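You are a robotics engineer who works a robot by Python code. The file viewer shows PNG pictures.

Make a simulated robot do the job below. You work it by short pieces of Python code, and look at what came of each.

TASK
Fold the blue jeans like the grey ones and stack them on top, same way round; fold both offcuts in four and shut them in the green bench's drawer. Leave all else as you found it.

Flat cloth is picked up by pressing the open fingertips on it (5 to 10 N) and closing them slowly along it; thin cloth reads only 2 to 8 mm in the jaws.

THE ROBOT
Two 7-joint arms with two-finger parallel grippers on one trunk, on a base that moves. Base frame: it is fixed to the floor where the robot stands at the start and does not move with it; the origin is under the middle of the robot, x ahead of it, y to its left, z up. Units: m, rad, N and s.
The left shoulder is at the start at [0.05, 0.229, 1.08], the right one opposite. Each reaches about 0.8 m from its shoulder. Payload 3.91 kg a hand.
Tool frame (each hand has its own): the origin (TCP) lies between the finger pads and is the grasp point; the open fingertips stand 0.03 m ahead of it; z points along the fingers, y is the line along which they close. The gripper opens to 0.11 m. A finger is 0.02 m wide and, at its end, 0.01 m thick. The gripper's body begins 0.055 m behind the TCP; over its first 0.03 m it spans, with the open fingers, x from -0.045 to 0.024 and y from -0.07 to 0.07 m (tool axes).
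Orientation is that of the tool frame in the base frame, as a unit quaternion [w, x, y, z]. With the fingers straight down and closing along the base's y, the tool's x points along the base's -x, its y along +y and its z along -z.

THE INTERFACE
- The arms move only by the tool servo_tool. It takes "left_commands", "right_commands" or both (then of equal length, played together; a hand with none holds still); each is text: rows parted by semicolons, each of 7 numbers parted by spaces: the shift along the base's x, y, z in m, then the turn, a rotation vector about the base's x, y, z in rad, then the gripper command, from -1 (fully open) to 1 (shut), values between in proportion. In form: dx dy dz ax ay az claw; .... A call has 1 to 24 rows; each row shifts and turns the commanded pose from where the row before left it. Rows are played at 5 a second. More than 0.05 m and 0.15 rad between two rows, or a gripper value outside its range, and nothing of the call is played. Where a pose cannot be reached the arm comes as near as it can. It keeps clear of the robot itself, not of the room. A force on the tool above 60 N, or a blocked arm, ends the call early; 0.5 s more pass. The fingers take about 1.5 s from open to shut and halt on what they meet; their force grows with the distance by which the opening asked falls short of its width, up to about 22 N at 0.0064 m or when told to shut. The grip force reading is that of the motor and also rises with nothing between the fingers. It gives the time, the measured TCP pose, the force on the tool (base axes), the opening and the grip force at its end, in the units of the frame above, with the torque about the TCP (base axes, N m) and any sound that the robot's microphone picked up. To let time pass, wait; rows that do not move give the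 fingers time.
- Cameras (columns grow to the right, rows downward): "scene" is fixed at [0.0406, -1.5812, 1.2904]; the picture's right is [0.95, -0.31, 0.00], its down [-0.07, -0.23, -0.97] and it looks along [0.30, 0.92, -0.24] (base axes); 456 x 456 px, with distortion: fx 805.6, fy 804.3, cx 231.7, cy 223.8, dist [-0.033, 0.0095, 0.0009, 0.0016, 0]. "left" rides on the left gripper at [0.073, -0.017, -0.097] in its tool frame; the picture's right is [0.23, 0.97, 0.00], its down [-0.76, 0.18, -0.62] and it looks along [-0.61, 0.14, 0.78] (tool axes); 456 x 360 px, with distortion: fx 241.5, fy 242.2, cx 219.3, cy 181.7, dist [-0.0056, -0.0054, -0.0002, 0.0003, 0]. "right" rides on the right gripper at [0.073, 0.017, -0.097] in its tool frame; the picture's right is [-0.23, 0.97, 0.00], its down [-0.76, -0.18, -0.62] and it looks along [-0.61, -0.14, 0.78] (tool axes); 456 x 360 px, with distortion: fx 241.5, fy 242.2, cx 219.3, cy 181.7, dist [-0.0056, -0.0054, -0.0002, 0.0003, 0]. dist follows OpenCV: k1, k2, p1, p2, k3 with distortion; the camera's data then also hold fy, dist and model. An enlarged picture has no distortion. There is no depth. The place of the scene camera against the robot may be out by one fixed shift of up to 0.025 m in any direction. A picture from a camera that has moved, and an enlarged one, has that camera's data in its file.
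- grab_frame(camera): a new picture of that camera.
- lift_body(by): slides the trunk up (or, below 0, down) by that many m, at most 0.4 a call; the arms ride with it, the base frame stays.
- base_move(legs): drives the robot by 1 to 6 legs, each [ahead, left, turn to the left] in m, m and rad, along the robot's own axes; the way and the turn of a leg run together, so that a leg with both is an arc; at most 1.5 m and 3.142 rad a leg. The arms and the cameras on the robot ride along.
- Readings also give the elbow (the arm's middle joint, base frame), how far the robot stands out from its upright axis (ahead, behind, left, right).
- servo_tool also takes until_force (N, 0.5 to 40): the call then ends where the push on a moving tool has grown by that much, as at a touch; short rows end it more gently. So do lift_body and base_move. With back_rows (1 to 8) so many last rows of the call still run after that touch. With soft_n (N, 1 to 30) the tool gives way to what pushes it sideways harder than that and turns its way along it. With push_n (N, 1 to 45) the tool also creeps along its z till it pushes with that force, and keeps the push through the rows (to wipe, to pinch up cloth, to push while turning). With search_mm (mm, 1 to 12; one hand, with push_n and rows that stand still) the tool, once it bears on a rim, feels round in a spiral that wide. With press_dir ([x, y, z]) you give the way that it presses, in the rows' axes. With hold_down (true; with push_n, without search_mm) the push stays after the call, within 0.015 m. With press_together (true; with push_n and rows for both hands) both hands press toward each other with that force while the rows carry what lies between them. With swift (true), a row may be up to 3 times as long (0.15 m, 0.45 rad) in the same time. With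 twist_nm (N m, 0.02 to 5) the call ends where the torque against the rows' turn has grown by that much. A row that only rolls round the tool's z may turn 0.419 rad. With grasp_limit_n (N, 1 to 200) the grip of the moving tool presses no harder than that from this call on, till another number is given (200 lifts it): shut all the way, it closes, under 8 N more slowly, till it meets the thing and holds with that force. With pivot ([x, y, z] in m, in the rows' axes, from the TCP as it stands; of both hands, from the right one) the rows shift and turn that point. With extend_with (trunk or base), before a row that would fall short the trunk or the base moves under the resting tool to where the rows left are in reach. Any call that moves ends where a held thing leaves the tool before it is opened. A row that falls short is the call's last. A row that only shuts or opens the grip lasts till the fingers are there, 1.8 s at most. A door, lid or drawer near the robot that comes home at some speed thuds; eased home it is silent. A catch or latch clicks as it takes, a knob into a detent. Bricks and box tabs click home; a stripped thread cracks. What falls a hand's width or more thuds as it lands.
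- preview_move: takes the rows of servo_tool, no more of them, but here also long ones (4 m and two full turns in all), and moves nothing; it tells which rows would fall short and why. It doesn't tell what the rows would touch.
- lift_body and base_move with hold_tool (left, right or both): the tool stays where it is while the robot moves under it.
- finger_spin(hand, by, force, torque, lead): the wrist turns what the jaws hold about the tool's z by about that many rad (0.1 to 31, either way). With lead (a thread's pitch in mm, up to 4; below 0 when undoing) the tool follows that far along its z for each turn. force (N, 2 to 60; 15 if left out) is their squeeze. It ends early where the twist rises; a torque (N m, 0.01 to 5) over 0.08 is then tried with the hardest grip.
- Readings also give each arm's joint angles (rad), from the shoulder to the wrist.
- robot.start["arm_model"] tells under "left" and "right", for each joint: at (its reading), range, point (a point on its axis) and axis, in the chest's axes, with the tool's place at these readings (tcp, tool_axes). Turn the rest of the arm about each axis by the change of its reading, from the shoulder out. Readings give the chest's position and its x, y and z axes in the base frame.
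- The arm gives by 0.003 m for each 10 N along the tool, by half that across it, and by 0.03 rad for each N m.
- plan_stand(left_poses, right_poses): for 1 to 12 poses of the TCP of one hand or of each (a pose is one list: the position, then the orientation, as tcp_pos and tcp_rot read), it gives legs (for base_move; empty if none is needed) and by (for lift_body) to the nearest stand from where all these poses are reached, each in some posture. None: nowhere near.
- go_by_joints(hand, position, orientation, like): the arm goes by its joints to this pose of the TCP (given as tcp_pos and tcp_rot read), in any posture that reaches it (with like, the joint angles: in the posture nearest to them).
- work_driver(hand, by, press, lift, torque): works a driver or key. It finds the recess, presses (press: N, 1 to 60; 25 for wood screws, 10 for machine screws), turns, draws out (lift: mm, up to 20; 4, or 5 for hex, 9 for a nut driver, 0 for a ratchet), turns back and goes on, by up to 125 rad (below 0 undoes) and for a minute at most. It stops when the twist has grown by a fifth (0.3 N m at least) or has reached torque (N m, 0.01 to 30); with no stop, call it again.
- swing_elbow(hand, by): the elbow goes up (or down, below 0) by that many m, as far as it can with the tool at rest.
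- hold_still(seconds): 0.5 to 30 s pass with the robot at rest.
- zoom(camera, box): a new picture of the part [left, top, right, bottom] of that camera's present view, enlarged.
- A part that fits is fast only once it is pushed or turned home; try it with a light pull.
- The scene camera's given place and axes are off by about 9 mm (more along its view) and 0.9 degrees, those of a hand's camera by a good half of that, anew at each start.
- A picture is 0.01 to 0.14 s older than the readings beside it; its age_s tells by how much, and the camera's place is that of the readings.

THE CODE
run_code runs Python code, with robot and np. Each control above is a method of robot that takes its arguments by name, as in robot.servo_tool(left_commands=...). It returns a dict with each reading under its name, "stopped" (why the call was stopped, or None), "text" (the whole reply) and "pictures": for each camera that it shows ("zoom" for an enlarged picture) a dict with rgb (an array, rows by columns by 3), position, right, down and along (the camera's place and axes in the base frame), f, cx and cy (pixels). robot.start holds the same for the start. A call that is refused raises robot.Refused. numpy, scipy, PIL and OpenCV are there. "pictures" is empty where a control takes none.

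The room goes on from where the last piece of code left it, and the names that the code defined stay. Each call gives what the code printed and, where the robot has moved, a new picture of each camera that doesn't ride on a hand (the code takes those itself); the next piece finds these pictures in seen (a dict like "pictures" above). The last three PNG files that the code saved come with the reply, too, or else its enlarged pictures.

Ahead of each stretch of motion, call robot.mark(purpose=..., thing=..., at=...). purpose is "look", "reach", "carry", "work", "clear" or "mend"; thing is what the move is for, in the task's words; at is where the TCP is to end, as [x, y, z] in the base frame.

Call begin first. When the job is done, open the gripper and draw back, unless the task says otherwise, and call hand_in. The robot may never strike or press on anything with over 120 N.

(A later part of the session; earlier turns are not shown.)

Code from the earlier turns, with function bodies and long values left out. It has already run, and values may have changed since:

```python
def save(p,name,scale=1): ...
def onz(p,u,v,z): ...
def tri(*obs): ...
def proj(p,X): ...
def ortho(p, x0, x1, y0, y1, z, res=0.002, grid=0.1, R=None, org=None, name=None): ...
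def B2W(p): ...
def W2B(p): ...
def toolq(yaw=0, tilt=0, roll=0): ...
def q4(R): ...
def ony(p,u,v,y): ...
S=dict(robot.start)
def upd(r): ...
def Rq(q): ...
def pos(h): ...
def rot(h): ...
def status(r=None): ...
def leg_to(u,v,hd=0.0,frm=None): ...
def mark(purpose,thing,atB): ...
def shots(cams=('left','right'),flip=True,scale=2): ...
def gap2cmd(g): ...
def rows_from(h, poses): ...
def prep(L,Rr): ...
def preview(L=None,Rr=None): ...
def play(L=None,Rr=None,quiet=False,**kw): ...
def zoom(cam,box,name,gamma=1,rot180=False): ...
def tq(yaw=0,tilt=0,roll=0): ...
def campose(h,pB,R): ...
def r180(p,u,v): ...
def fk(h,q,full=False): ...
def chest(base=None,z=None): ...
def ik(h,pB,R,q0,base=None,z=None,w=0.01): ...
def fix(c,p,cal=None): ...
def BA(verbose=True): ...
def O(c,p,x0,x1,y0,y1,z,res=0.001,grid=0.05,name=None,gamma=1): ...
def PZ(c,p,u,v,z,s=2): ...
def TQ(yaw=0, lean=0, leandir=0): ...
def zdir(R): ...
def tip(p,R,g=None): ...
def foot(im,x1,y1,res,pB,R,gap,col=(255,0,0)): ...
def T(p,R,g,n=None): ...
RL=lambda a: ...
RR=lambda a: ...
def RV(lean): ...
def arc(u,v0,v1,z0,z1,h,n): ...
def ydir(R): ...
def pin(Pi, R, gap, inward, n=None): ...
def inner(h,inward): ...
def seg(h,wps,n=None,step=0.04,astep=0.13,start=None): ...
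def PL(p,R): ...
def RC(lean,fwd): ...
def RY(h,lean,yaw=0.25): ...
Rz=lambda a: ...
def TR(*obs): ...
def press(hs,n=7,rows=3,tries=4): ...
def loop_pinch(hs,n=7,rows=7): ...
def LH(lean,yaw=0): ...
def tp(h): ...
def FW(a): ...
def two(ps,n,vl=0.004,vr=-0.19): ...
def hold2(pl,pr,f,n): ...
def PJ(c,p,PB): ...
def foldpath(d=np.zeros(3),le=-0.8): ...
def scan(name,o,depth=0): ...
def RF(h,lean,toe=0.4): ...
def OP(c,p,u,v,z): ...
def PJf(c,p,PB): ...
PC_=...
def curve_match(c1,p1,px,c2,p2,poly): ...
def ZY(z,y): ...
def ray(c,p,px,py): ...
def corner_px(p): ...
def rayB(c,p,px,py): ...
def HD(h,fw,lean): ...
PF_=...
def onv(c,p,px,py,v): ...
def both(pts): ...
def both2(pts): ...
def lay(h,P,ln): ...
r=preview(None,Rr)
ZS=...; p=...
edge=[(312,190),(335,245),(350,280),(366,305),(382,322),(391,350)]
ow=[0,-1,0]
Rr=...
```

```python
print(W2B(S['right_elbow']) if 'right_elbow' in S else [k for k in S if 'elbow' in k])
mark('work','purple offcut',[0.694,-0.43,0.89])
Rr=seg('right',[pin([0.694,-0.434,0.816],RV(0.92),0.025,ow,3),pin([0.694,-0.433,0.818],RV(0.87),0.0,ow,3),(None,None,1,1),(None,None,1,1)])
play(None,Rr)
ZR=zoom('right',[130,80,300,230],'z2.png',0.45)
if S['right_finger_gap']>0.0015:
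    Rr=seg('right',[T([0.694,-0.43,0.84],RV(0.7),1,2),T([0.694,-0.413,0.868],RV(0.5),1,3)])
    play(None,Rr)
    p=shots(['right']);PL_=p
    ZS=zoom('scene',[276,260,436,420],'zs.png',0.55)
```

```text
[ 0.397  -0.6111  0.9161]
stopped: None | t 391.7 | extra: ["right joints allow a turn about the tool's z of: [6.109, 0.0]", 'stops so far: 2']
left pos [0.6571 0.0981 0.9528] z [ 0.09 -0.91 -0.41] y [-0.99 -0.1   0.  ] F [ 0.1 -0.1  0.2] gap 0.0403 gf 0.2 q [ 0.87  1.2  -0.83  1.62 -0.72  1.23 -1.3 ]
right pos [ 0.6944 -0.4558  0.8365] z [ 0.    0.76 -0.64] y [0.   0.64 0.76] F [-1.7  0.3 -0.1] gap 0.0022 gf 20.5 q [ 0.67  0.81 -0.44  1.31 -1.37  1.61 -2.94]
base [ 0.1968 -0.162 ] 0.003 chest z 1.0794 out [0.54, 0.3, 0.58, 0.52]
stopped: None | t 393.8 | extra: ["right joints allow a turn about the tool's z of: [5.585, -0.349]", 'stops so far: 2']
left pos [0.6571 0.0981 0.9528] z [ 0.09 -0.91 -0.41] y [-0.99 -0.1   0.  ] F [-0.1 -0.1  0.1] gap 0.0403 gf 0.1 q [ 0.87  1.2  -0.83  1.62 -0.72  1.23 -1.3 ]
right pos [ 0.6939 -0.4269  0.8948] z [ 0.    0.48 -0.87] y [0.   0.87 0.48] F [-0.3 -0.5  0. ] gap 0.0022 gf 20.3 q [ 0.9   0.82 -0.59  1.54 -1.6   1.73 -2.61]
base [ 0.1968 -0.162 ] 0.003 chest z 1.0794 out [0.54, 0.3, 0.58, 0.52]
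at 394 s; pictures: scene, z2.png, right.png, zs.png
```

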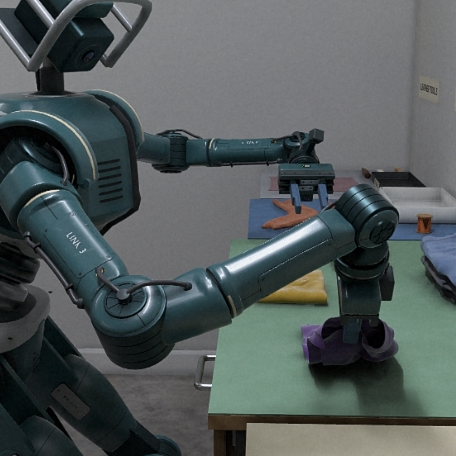

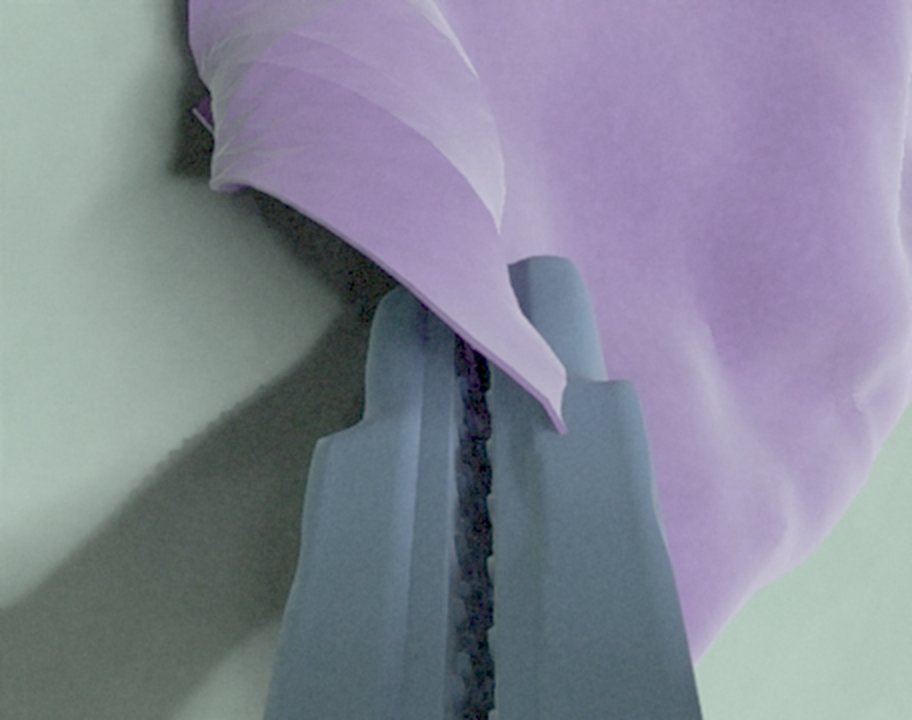

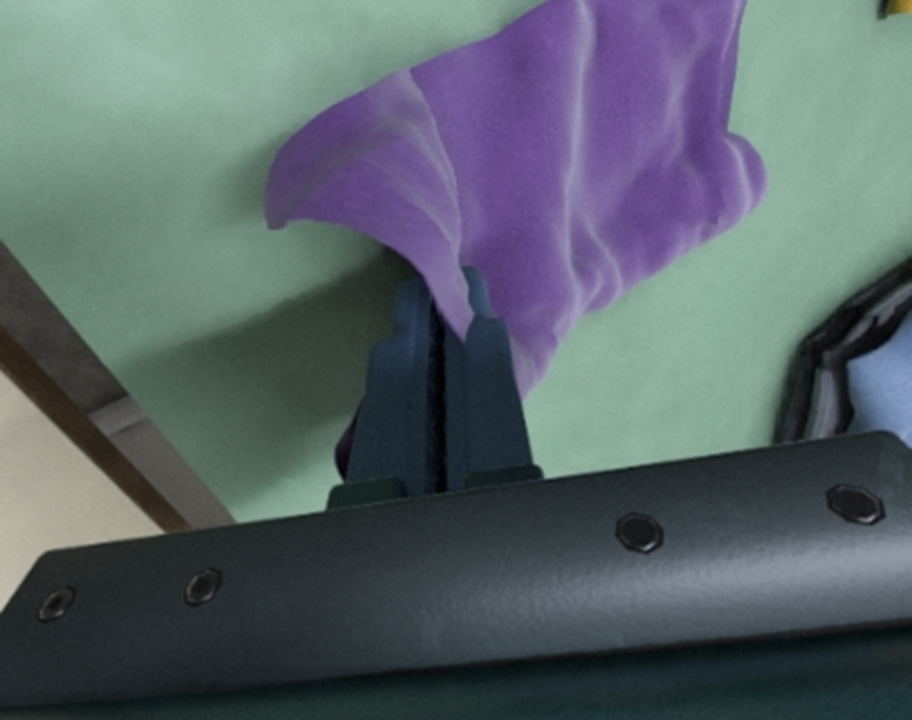

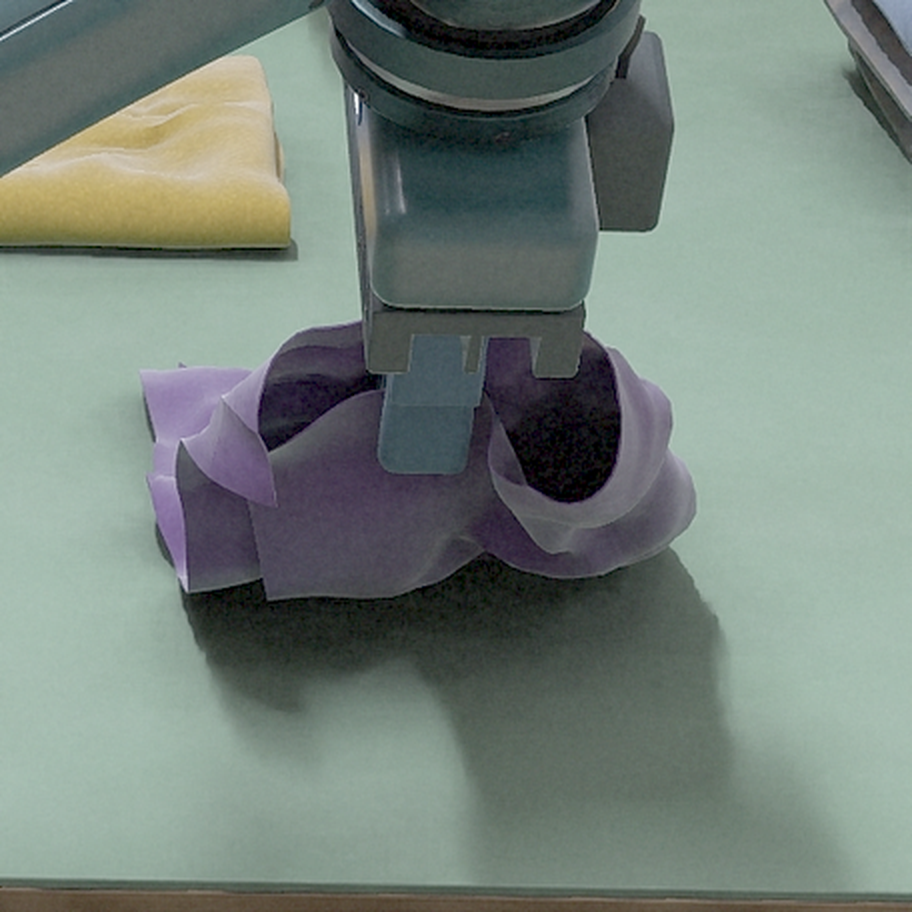

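```python
mark('work','purple offcut',[0.688,-0.22,0.885])
Rr=seg('right',[T([0.693,-0.383,0.89],RV(0.25),1,2),T([0.692,-0.345,0.90],RV(-0.02),1,2),T([0.691,-0.305,0.897],RV(-0.3),1,2),T([0.69,-0.268,0.884],RV(-0.57),1,2),T([0.689,-0.245,0.864],RV(-0.82),1,2)])
r=preview(None,Rr)
if 'every row' in r['text']:
    play(None,Rr)
    p=shots();PM_=p
    ZS=zoom('scene',[276,250,436,410],'zs.png',0.55)
```

```text
every row is in reach
stopped: None | t 396.3 | extra: ["right joints allow a turn about the tool's z of: [4.887, -0.873]", 'stops so far: 2']
left pos [0.6569 0.0979 0.953 ] z [ 0.09 -0.91 -0.41] y [-1.  -0.1  0. ] F [0.1 0.  0.1] gap 0.0403 gf 0.0 q [ 0.87  1.2  -0.83  1.62 -0.72  1.23 -1.3 ]
right pos [ 0.6888 -0.2231  0.8841] z [ 0.   -0.73 -0.68] y [-0.    0.68 -0.73] F [ 0.  -0.4 -1.8] gap 0.0022 gf 21.0 q [ 1.66 -0.13 -1.97  1.06 -1.63  2.01 -2.04]
base [ 0.1968 -0.162 ] 0.003 chest z 1.0796 out [0.54, 0.3, 0.58, 0.3]
at 396 s; pictures: scene, left.png, right.png, zs.png
```

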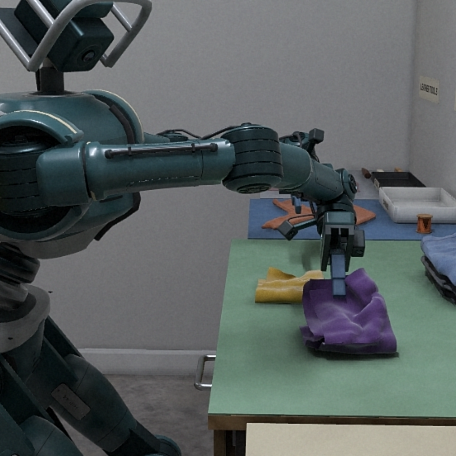

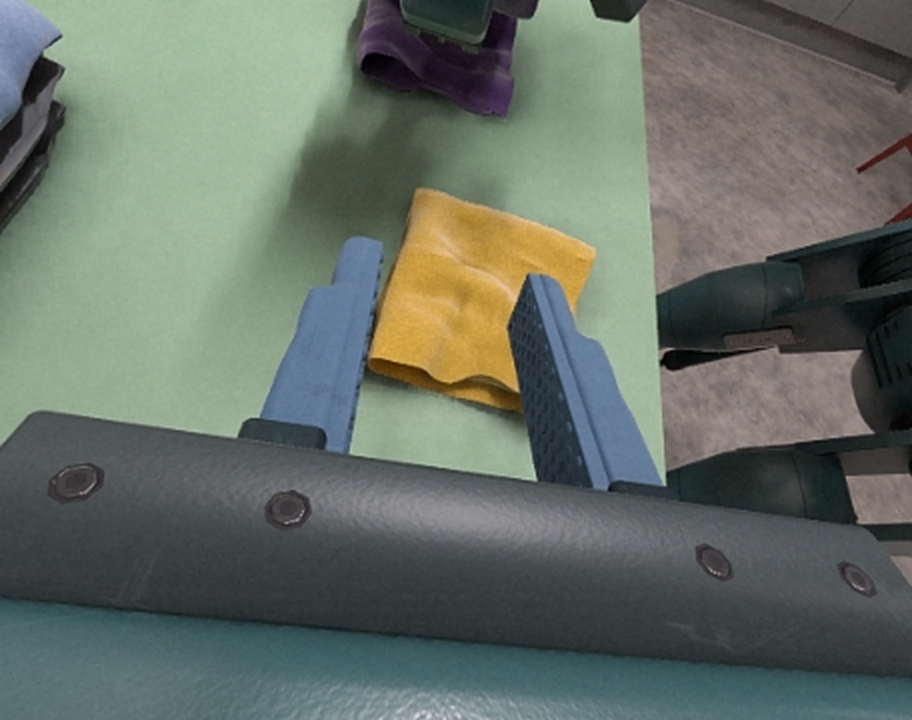

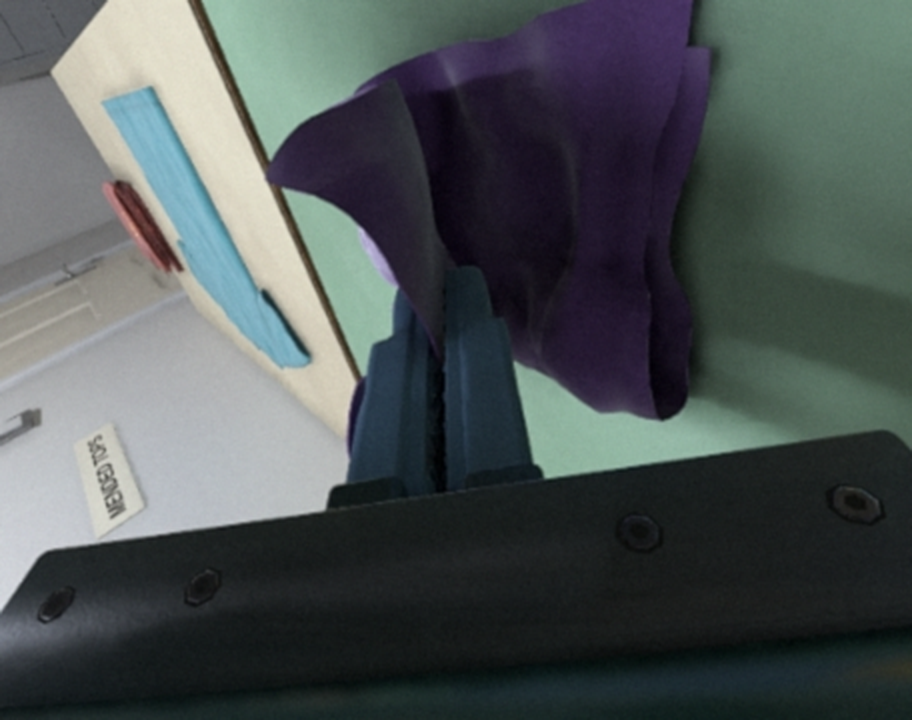

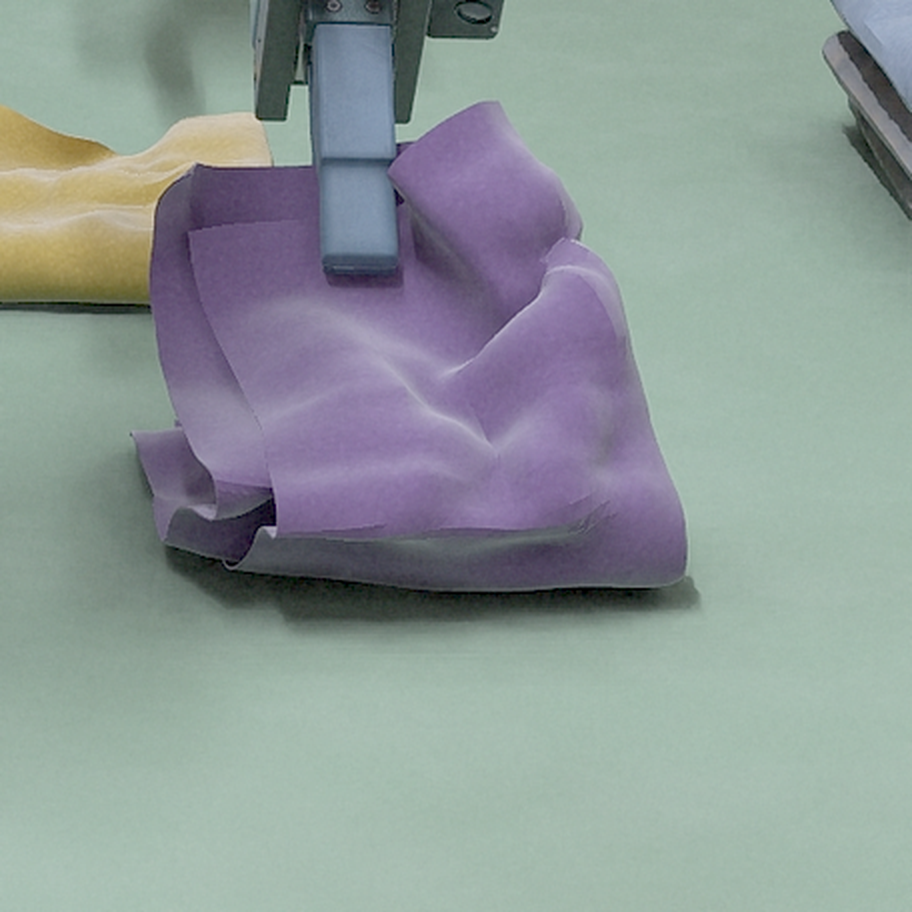

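```python
E=[PZ('right',p['right'],*px,z) for px,z in [((710,48),0.807),((668,240),0.812),((692,330),0.807),((662,420),0.825)]];print(E)
ve=np.mean([e[1] for e in E[:3]]);print(ve)
P=np.array([0.687,ve-0.027,0.825])
mark('work','purple offcut',P+[0,0.023,0.02])
lw=[0,1,-1]
Rr=seg('right',[T(P+[0,-0.002,0.018],RV(-0.84),1,2),T(P,RV(-0.85),1,2),(None,None,None,1),pin(P+[0,0.001,-0.001],RV(-0.85),0.028,lw,3)])
R2=seg('right',[pin(P+[0,0.02,0.0],RV(-0.7),0.028,lw,2),pin(P+[0,0.045,0.012],RV(-0.52),0.028,lw,2),T(P+[-0.003,0.035,0.085],RV(-0.3),gap2cmd(0.04),3)],start=Rr[-1])
r=preview(None,Rr+R2)
if 'every row' in r['text']:
    play(None,Rr)
    mark('clear','purple offcut',P+[0,0.045,0.11])
    play(None,R2)
    p=shots();PN_=p
    ZS=zoom('scene',[276,250,436,410],'zs.png',0.55)
```

```text
[array([ 0.6435, -0.2013,  0.807 ]), array([ 0.6901, -0.2054,  0.812 ]), array([ 0.7225, -0.1977,  0.807 ]), array([ 0.7482, -0.1964,  0.825 ])]
-0.20149383366470908
every row is in reach
stopped: None | t 398.2 | extra: ["right joints allow a turn about the tool's z of: [5.061, -0.873]", 'stops so far: 2']
left pos [0.6571 0.0981 0.9528] z [ 0.09 -0.91 -0.41] y [-0.99 -0.1   0.  ] F [ 0.1  0.3 -0.1] gap 0.0403 gf 0.1 q [ 0.87  1.2  -0.83  1.62 -0.72  1.23 -1.3 ]
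right pos [ 0.6868 -0.2136  0.8541] z [-0.   -0.75 -0.66] y [ 0.    0.66 -0.75] F [ 0.1 -0.2 -1.9] gap 0.028 gf 0.0 q [ 1.62 -0.21 -2.07  0.98 -1.59  1.95 -2.03]
base [ 0.1968 -0.162 ] 0.003 chest z 1.0801 out [0.54, 0.3, 0.58, 0.3]
stopped: None | t 400.1 | extra: ["right joints allow a turn about the tool's z of: [5.061, -0.873]", 'stops so far: 2']
left pos [0.6571 0.0981 0.9527] z [ 0.09 -0.91 -0.41] y [-0.99 -0.1   0.  ] F [-0.   0.3 -0.1] gap 0.0403 gf 0.1 q [ 0.87  1.2  -0.83  1.62 -0.72  1.23 -1.3 ]
right pos [ 0.684  -0.1855  0.9387] z [-0.   -0.29 -0.96] y [-0.    0.96 -0.29] F [-0.1 -0.1 -0.7] gap 0.04 gf 0.1 q [ 1.78  0.07 -1.74  1.27 -1.44  1.76 -1.98]
base [ 0.1968 -0.162 ] 0.003 chest z 1.08 out [0.54, 0.3, 0.58, 0.3]
at 400 s; pictures: scene, left.png, right.png, zs.png
```

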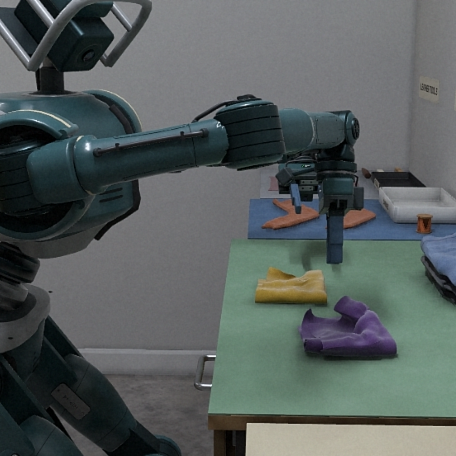

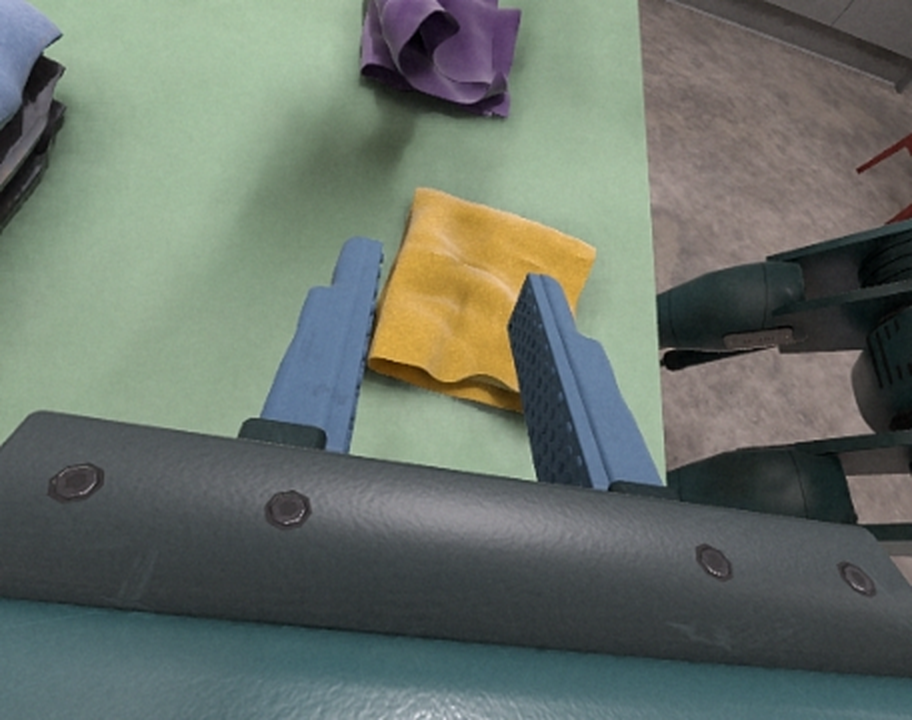

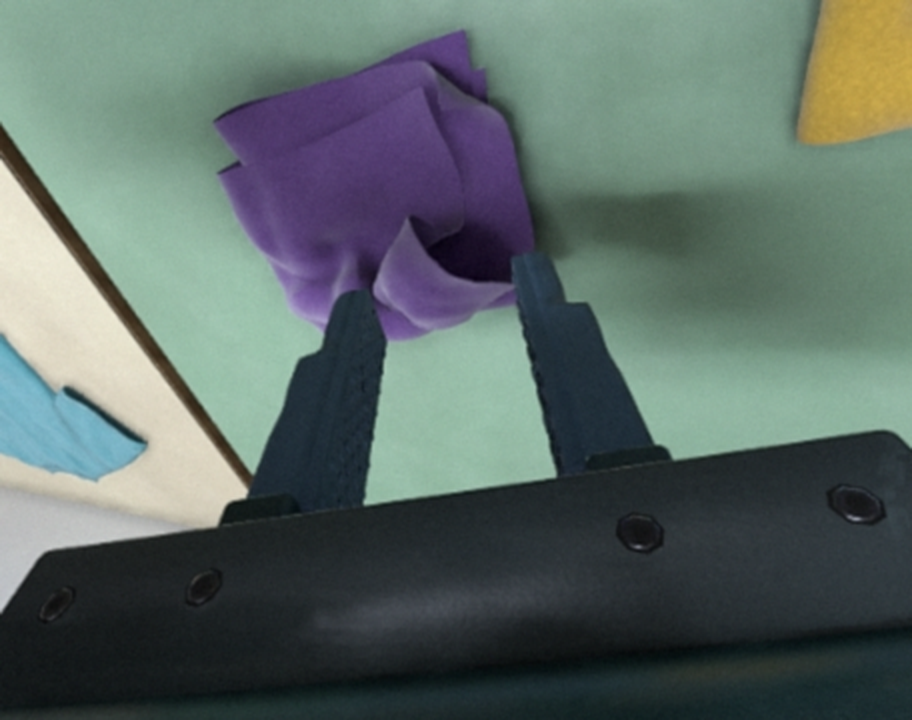

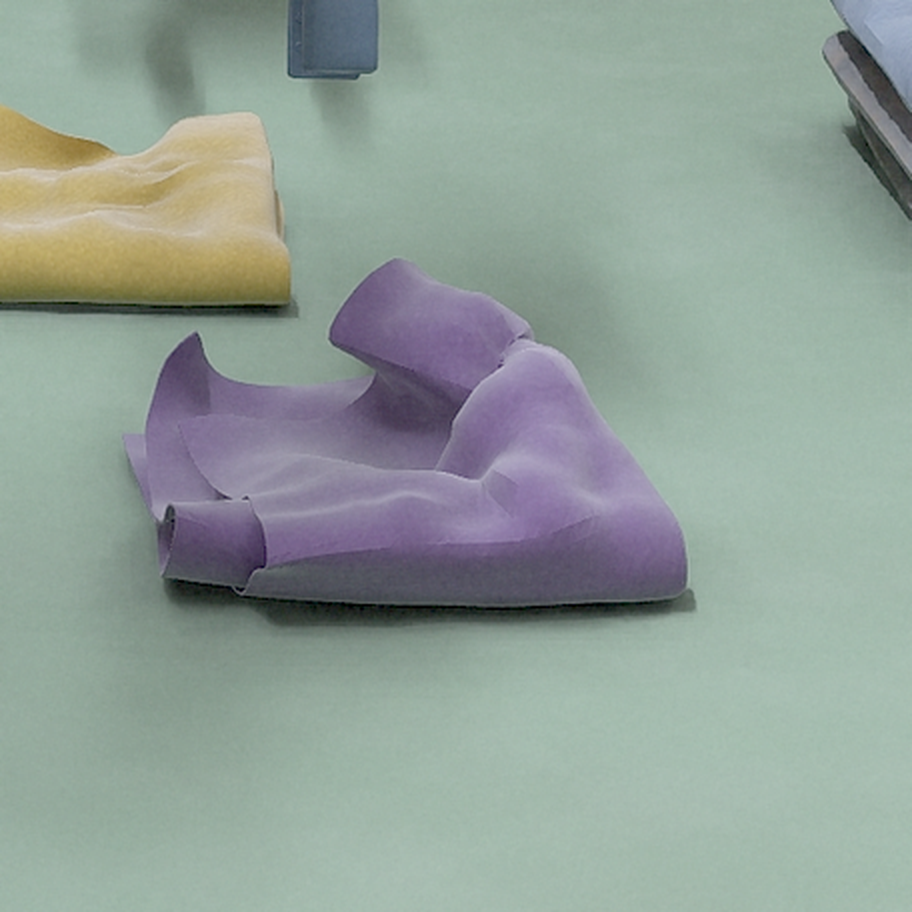

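```python
ZL=zoom('left',[165,0,275,75],'z1.png',0.5)
ZR=zoom('right',[95,5,285,180],'z2.png',0.5)
a=O('right',p['right'],0.60,0.80,-0.37,-0.17,0.825,res=0.0003,grid=0.02,name='o2.png',gamma=0.55)
print('pleat tip',TR(('right',p['right'],409,216),('scene',ZS,329,335)))
print('top',TR(('right',p['right'],465,285),('scene',ZS,398,259)))
print('curl',TR(('right',p['right'],438,75),('scene',ZS,197,332)))
print('outer corner',TR(('right',p['right'],421,88),('scene',ZS,177,424)))
```

```text
pleat tip (array([ 0.684 , -0.2305,  0.8468]), [0.0019, 0.0019])
top (array([ 0.7062, -0.2058,  0.863 ]), [0.0038, 0.0038])
curl (array([ 0.6426, -0.2097,  0.838 ]), [0.0038, 0.0038])
outer corner (array([ 0.6428, -0.2252,  0.8164]), [0.002, 0.002])
at 400 s; pictures: z1.png, z2.png, o2.png
```

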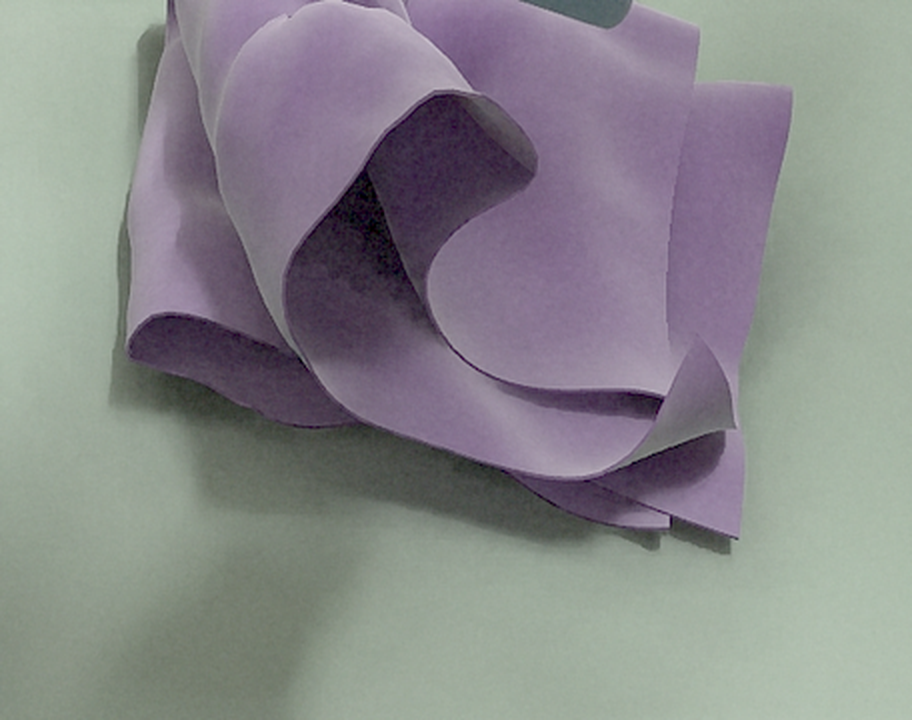

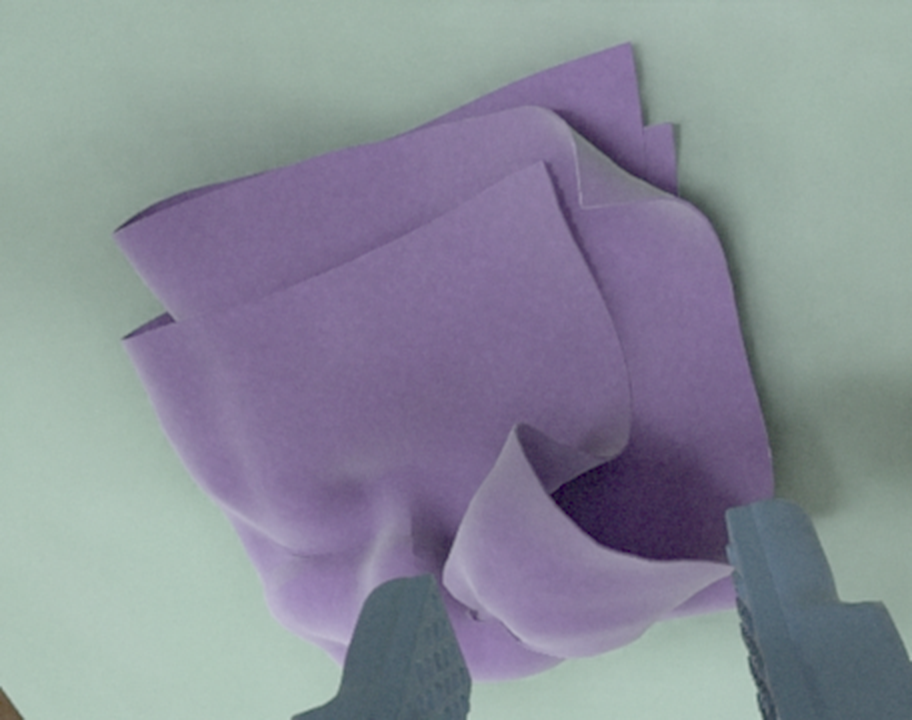

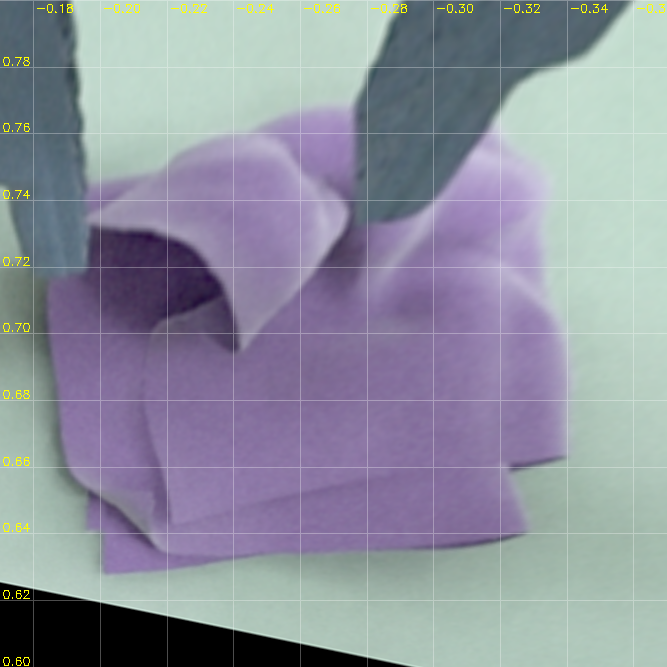

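```python
nr=[-1,0,0]
def LP(a,ln=0.12): return FW(a)*LH(ln)
Rr=seg('right',[T([0.695,-0.30,0.93],RV(0.05),gap2cmd(0.045),3),pin([0.70,-0.45,0.90],RV(0.4),0.05,[0,-1,0],4)])
L=seg('left',[(None,None,None,1),pin([0.655,-0.08,0.925],LP(0.12,0.7),0.02,nr,4),pin([0.656,-0.225,0.88],LP(0.25,0.2),0.0,nr,4),pin([0.661,-0.237,0.84],LP(0.25),0.0,nr,2),pin([0.663,-0.237,0.809],LP(0.25),0.0,nr,2)])
r=preview(L,Rr)
if 'every row' in r['text']:
    mark('work','purple offcut',[0.66,-0.235,0.84])
    play(L,Rr)
    print(inner('left',nr))
    p=shots();
    ZS=zoom('scene',[276,250,436,410],'zs.png',0.55)
```

```text
every row is in reach
stopped: None | t 403.2 | extra: ["left joints allow a turn about the tool's z of: [2.967, -3.665]", "right joints allow a turn about the tool's z of: [5.76, -0.349]", 'stops so far: 2']
left pos [ 0.6565 -0.2333  0.8382] z [ 0.25 -0.12 -0.96] y [-0.97 -0.   -0.25] F [-0.5 -0.2  0.4] gap 0.0 gf 17.7 q [ 1.39  0.13 -1.55  1.57 -1.98  1.41 -0.13]
right pos [ 0.7001 -0.4382  0.9379] z [-0.    0.38 -0.92] y [0.   0.92 0.38] F [-0.4 -0.4  0. ] gap 0.049 gf 0.1 q [ 1.62  0.99 -1.54  1.51 -1.21  1.45 -2.62]
base [ 0.1968 -0.162 ] 0.003 chest z 1.0809 out [0.55, 0.3, 0.3, 0.54]
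[ 0.6639 -0.237   0.8094]
at 403 s; pictures: scene, left.png, right.png, zs.png
```

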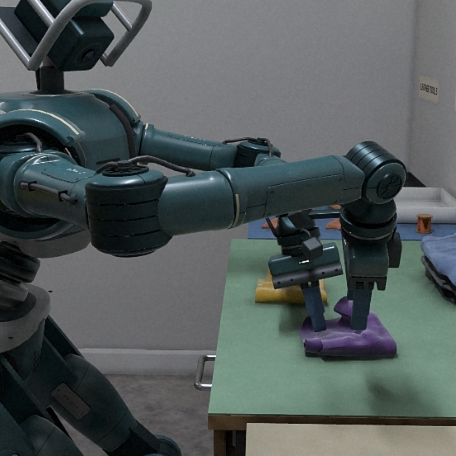

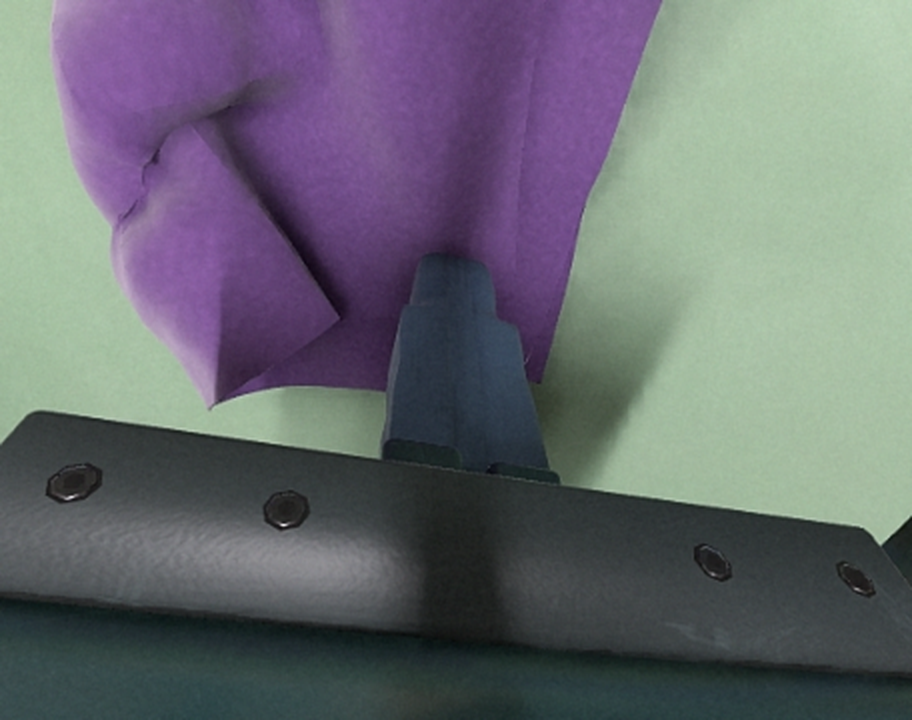

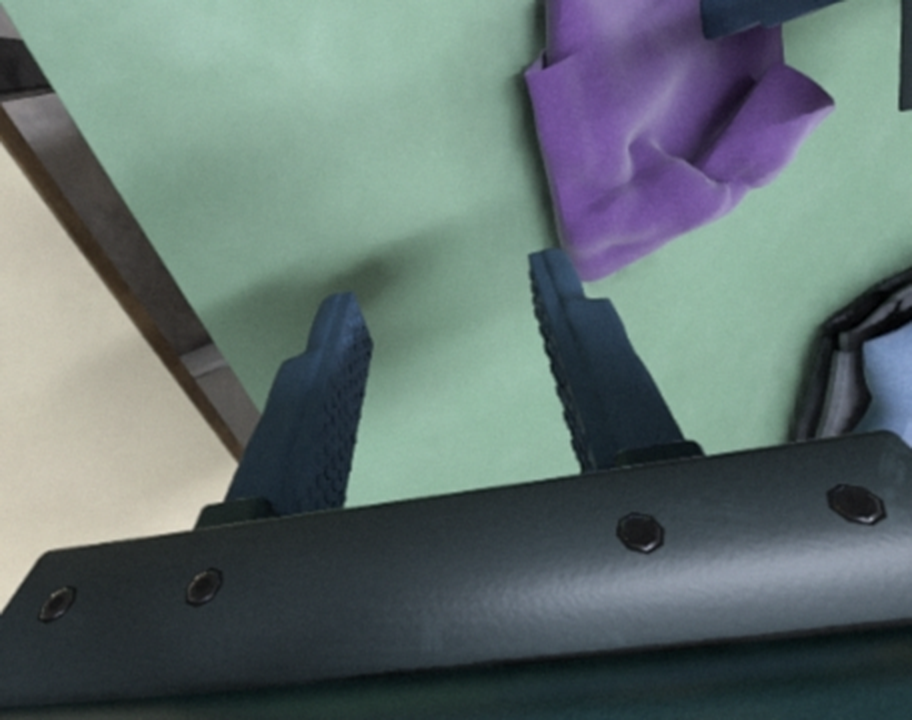

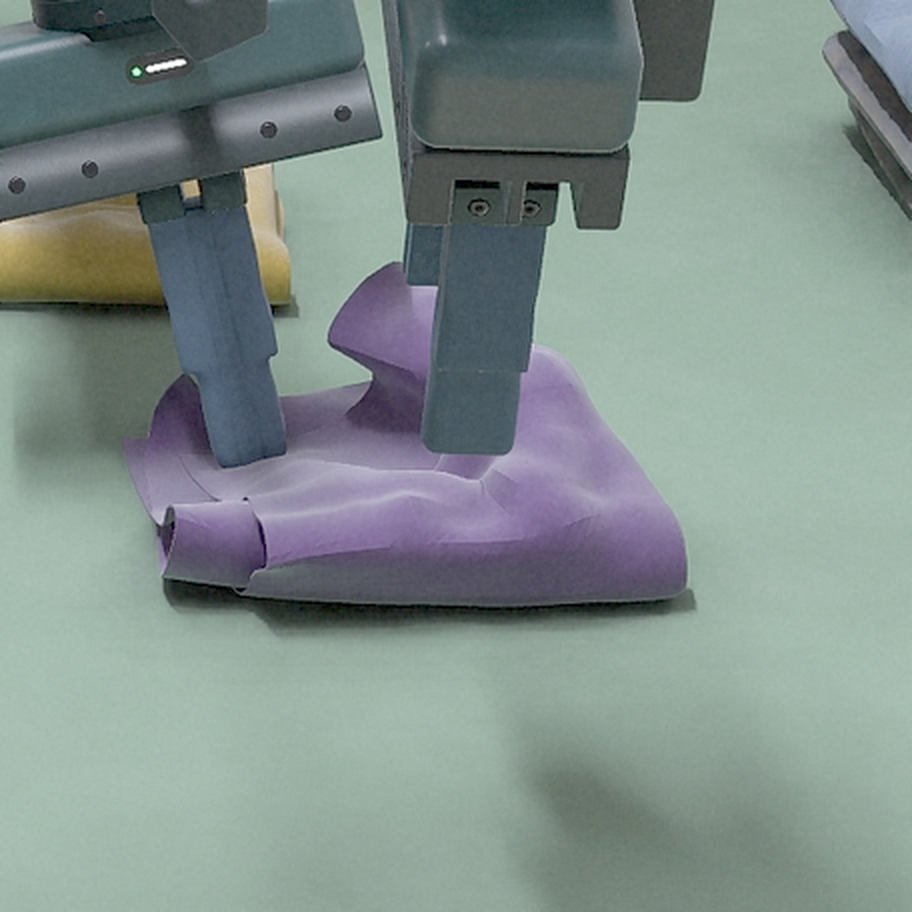

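```python
mark('work','purple offcut',[0.70,-0.233,0.837])
L=seg('left',[pin([0.663,-0.235,0.8075],LP(0.25),0.012,nr,2),pin([0.663,-0.235,0.8075],LP(0.22),0.05,nr,4),pin([0.663,-0.235,0.807],LP(0.16),0.07,nr,2),pin([0.663,-0.235,0.8065],LP(0.02),0.074,nr,3)])
play(L,None)
p=shots(['left'])
ZS=zoom('scene',[276,250,436,410],'zs.png',0.55)
```

```text
stopped: None | t 406.0 | extra: ["left joints allow a turn about the tool's z of: [2.443, -3.491]", 'stops so far: 2']
left pos [ 0.6983 -0.2318  0.837 ] z [ 0.02 -0.12 -0.99] y [-1.    0.   -0.02] F [-0.4  0.1  1.5] gap 0.0739 gf 0.1 q [ 1.38  0.04 -1.47  1.18 -1.75  1.46 -0.44]
right pos [ 0.7001 -0.4382  0.9379] z [-0.    0.38 -0.92] y [0.   0.92 0.38] F [-0.5 -0.3  0.3] gap 0.049 gf 0.1 q [ 1.62  0.99 -1.54  1.51 -1.21  1.45 -2.62]
base [ 0.1968 -0.162 ] 0.003 chest z 1.0809 out [0.56, 0.3, 0.3, 0.54]
at 406 s; pictures: scene, left.png, zs.png
```

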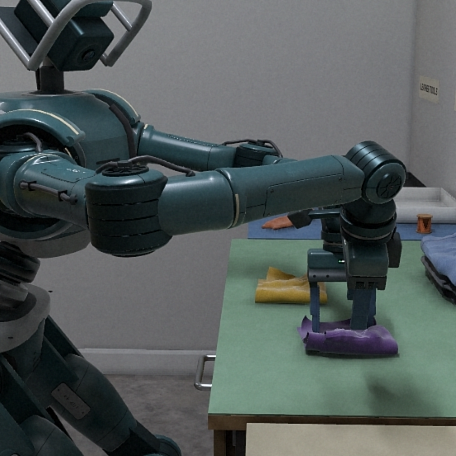

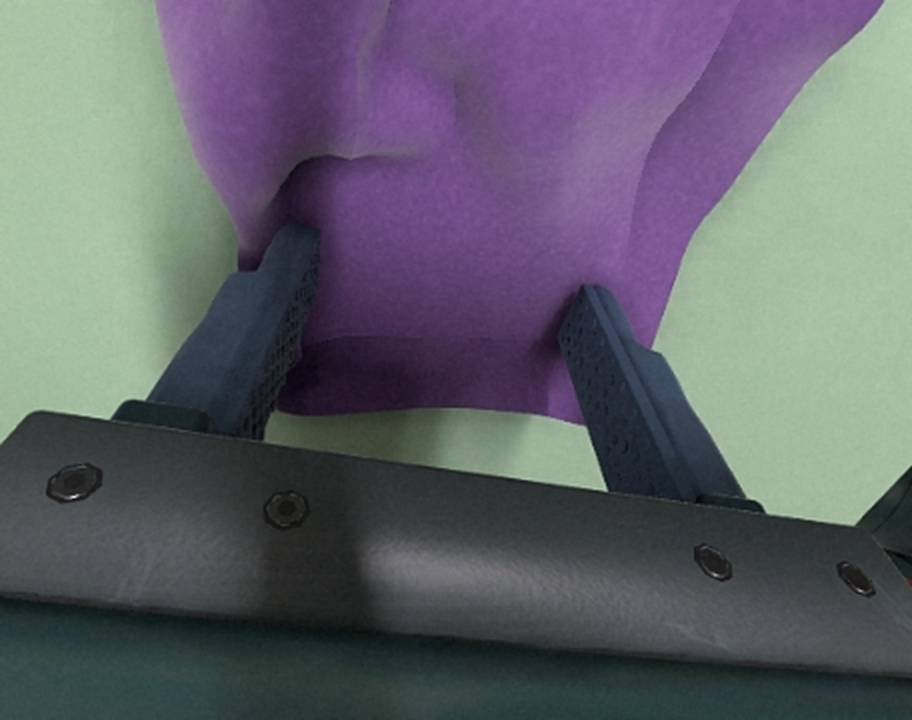

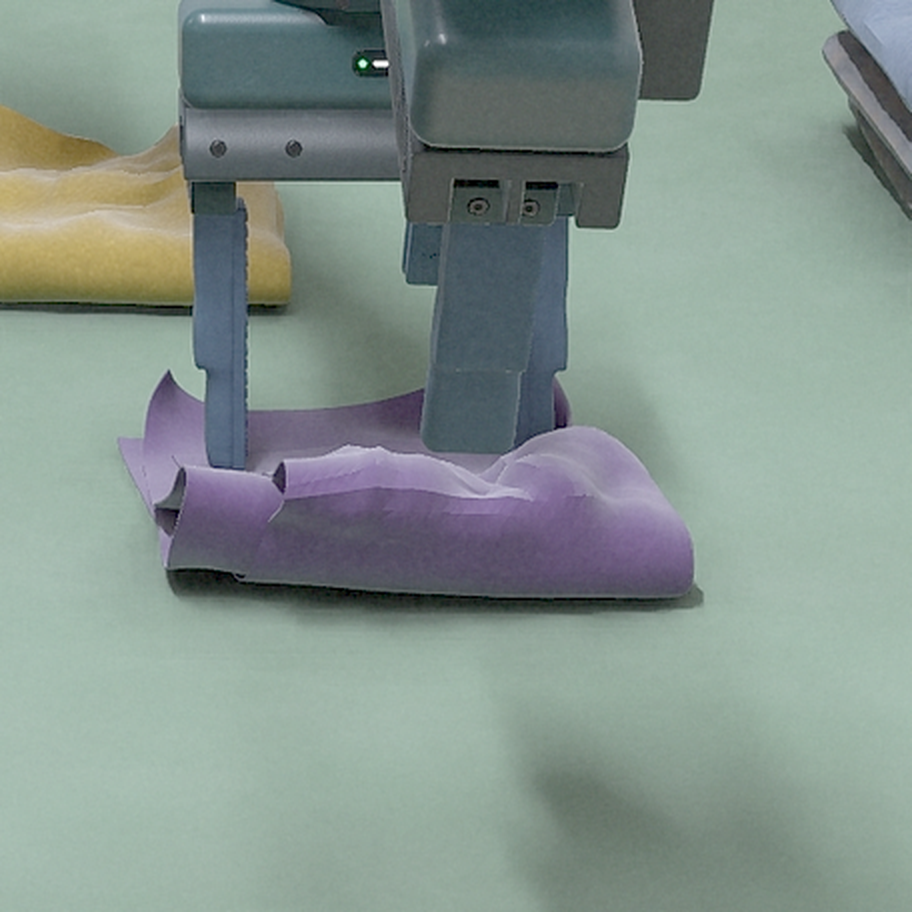

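```python
press(['left'],8,rows=4,tries=2)
mark('clear','purple offcut',[0.68,-0.19,0.93])
L=seg('left',[T(tp('left')+[0,0.002,0.035],LP(0.02),None,2),T([0.685,-0.20,0.90],LP(0.02,0.4),None,3)])
play(L,None)
p=shots();PO_=p
ZS=zoom('scene',[276,250,436,410],'zs.png',0.55)
```

```text
left pressed [ 0.6985 -0.232   0.836 ] F [-0.1  0.1  8.2] T [ 0.08   0.189 -0.01 ]
stopped: None | t 408.5 | extra: ["left joints allow a turn about the tool's z of: [2.443, -3.665]", 'stops so far: 2']
left pos [ 0.6848 -0.1882  0.9241] z [ 0.02 -0.39 -0.92] y [-1.   -0.   -0.02] F [-0.2  0.2  0.3] gap 0.0739 gf 0.0 q [ 1.4   0.33 -1.28  1.51 -1.61  1.42 -0.42]
right pos [ 0.7001 -0.4384  0.9378] z [-0.    0.38 -0.92] y [0.   0.92 0.38] F [-0.7  0.1 -0.3] gap 0.049 gf 0.1 q [ 1.62  0.99 -1.54  1.51 -1.21  1.45 -2.62]
base [ 0.1968 -0.162 ] 0.003 chest z 1.0809 out [0.55, 0.3, 0.38, 0.54]
at 408 s; pictures: scene, left.png, right.png, zs.png
```

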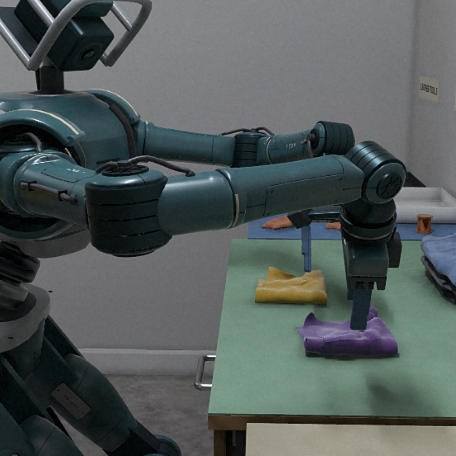

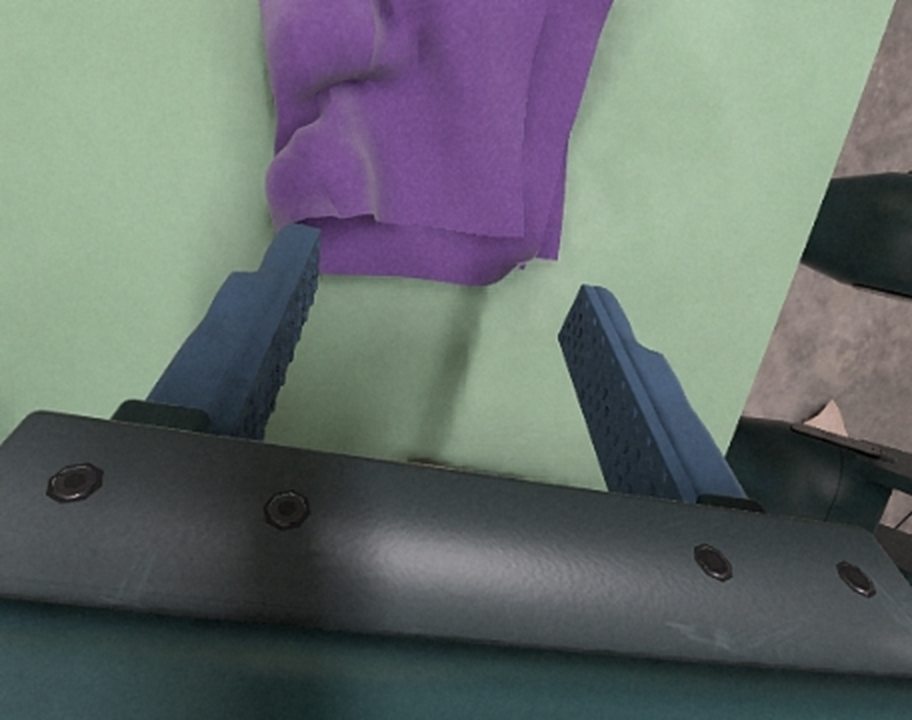

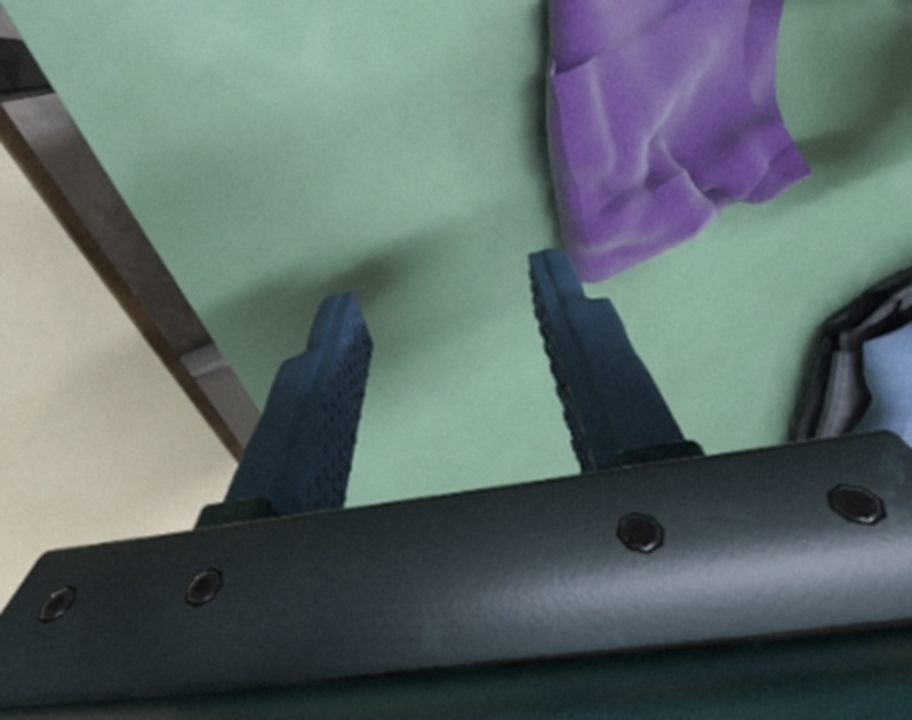

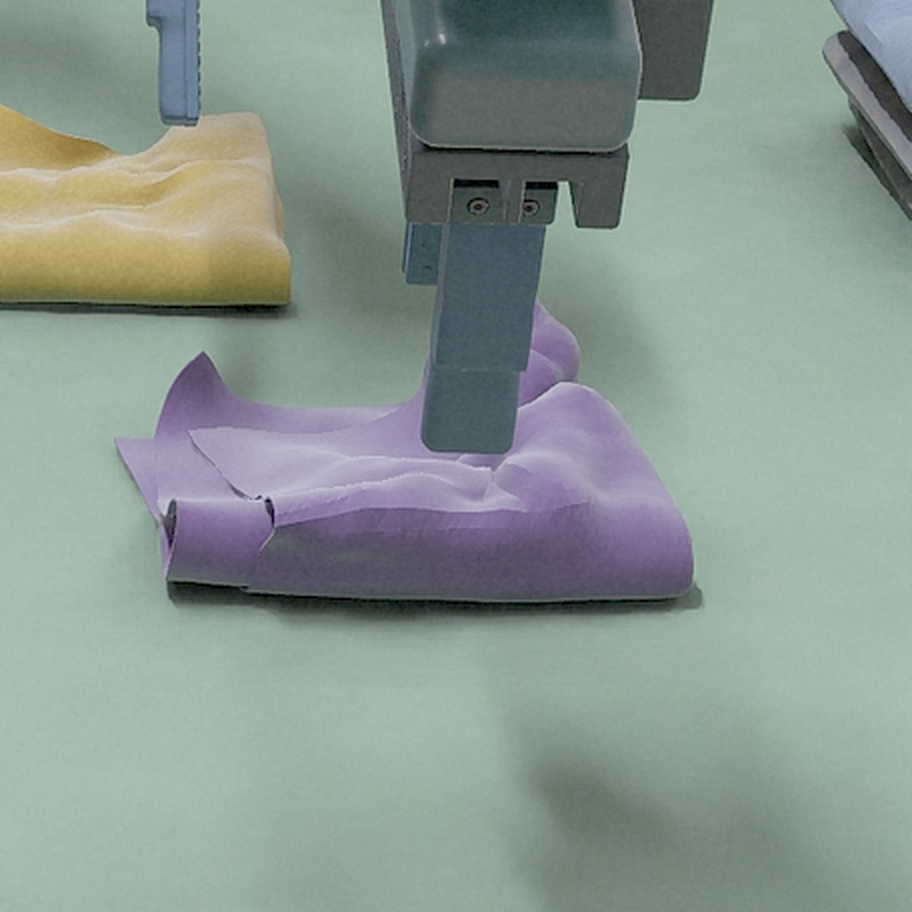

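```python
print([PZ('right',p['right'],*px,0.815) for px in [(548,30),(549,90),(552,160),(563,235),(585,281)]])
print([PZ('scene',ZS,*px,0.808) for px in [(250,590),(400,600),(520,600),(690,598)]])
s=robot.grab_frame(camera='scene')['pictures']['scene']
ZH=zoom('scene',[0,200,256,456],'zs.png',0.5)
for px in [(190,450),(250,560),(310,640),(400,740),(480,820)]: print(px,onv('scene',ZH,*px,-0.25))
def HG(a,ln=0.08): return FW(a)*LH(ln)
for bu,bv in [(0.02,-0.2),(0.04,-0.2),(0.04,-0.24),(0.0,-0.16)]:
    d=np.array([bu-0.1968,bv+0.162,0]);print('--',bu,bv)
    L=seg('left',[T(np.array([0.47,-0.22,0.85])-d,HG(0.35),0),T(np.array([0.473,-0.22,0.718])-d,HG(0.35),0),T(np.array([0.26,-0.22,0.718])-d,HG(0.1),0)])
    preview(L,None)
```

```text
[array([ 0.6555, -0.3278,  0.815 ]), array([ 0.6785, -0.3295,  0.815 ]), array([ 0.7096, -0.3308,  0.815 ]), array([ 0.7509, -0.3276,  0.815 ]), array([ 0.7852, -0.3149,  0.815 ])]
[array([ 0.6566, -0.3269,  0.808 ]), array([ 0.6956, -0.3301,  0.808 ]), array([ 0.7272, -0.3272,  0.808 ]), array([ 0.7723, -0.3216,  0.808 ])]
(190, 450) [ 0.2298 -0.25    0.8067]
(250, 560) [ 0.2559 -0.25    0.754 ]
(310, 640) [ 0.2828 -0.25    0.7155]
(400, 740) [ 0.324 -0.25   0.667]
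(480, 820) [ 0.3611 -0.25    0.6278]
-- 0.02 -0.2
every row is in reach
-- 0.04 -0.2
every row is in reach
-- 0.04 -0.24
every row is in reach
-- 0.0 -0.16
every row is in reach
at 408 s; pictures: scene, zs.png
```

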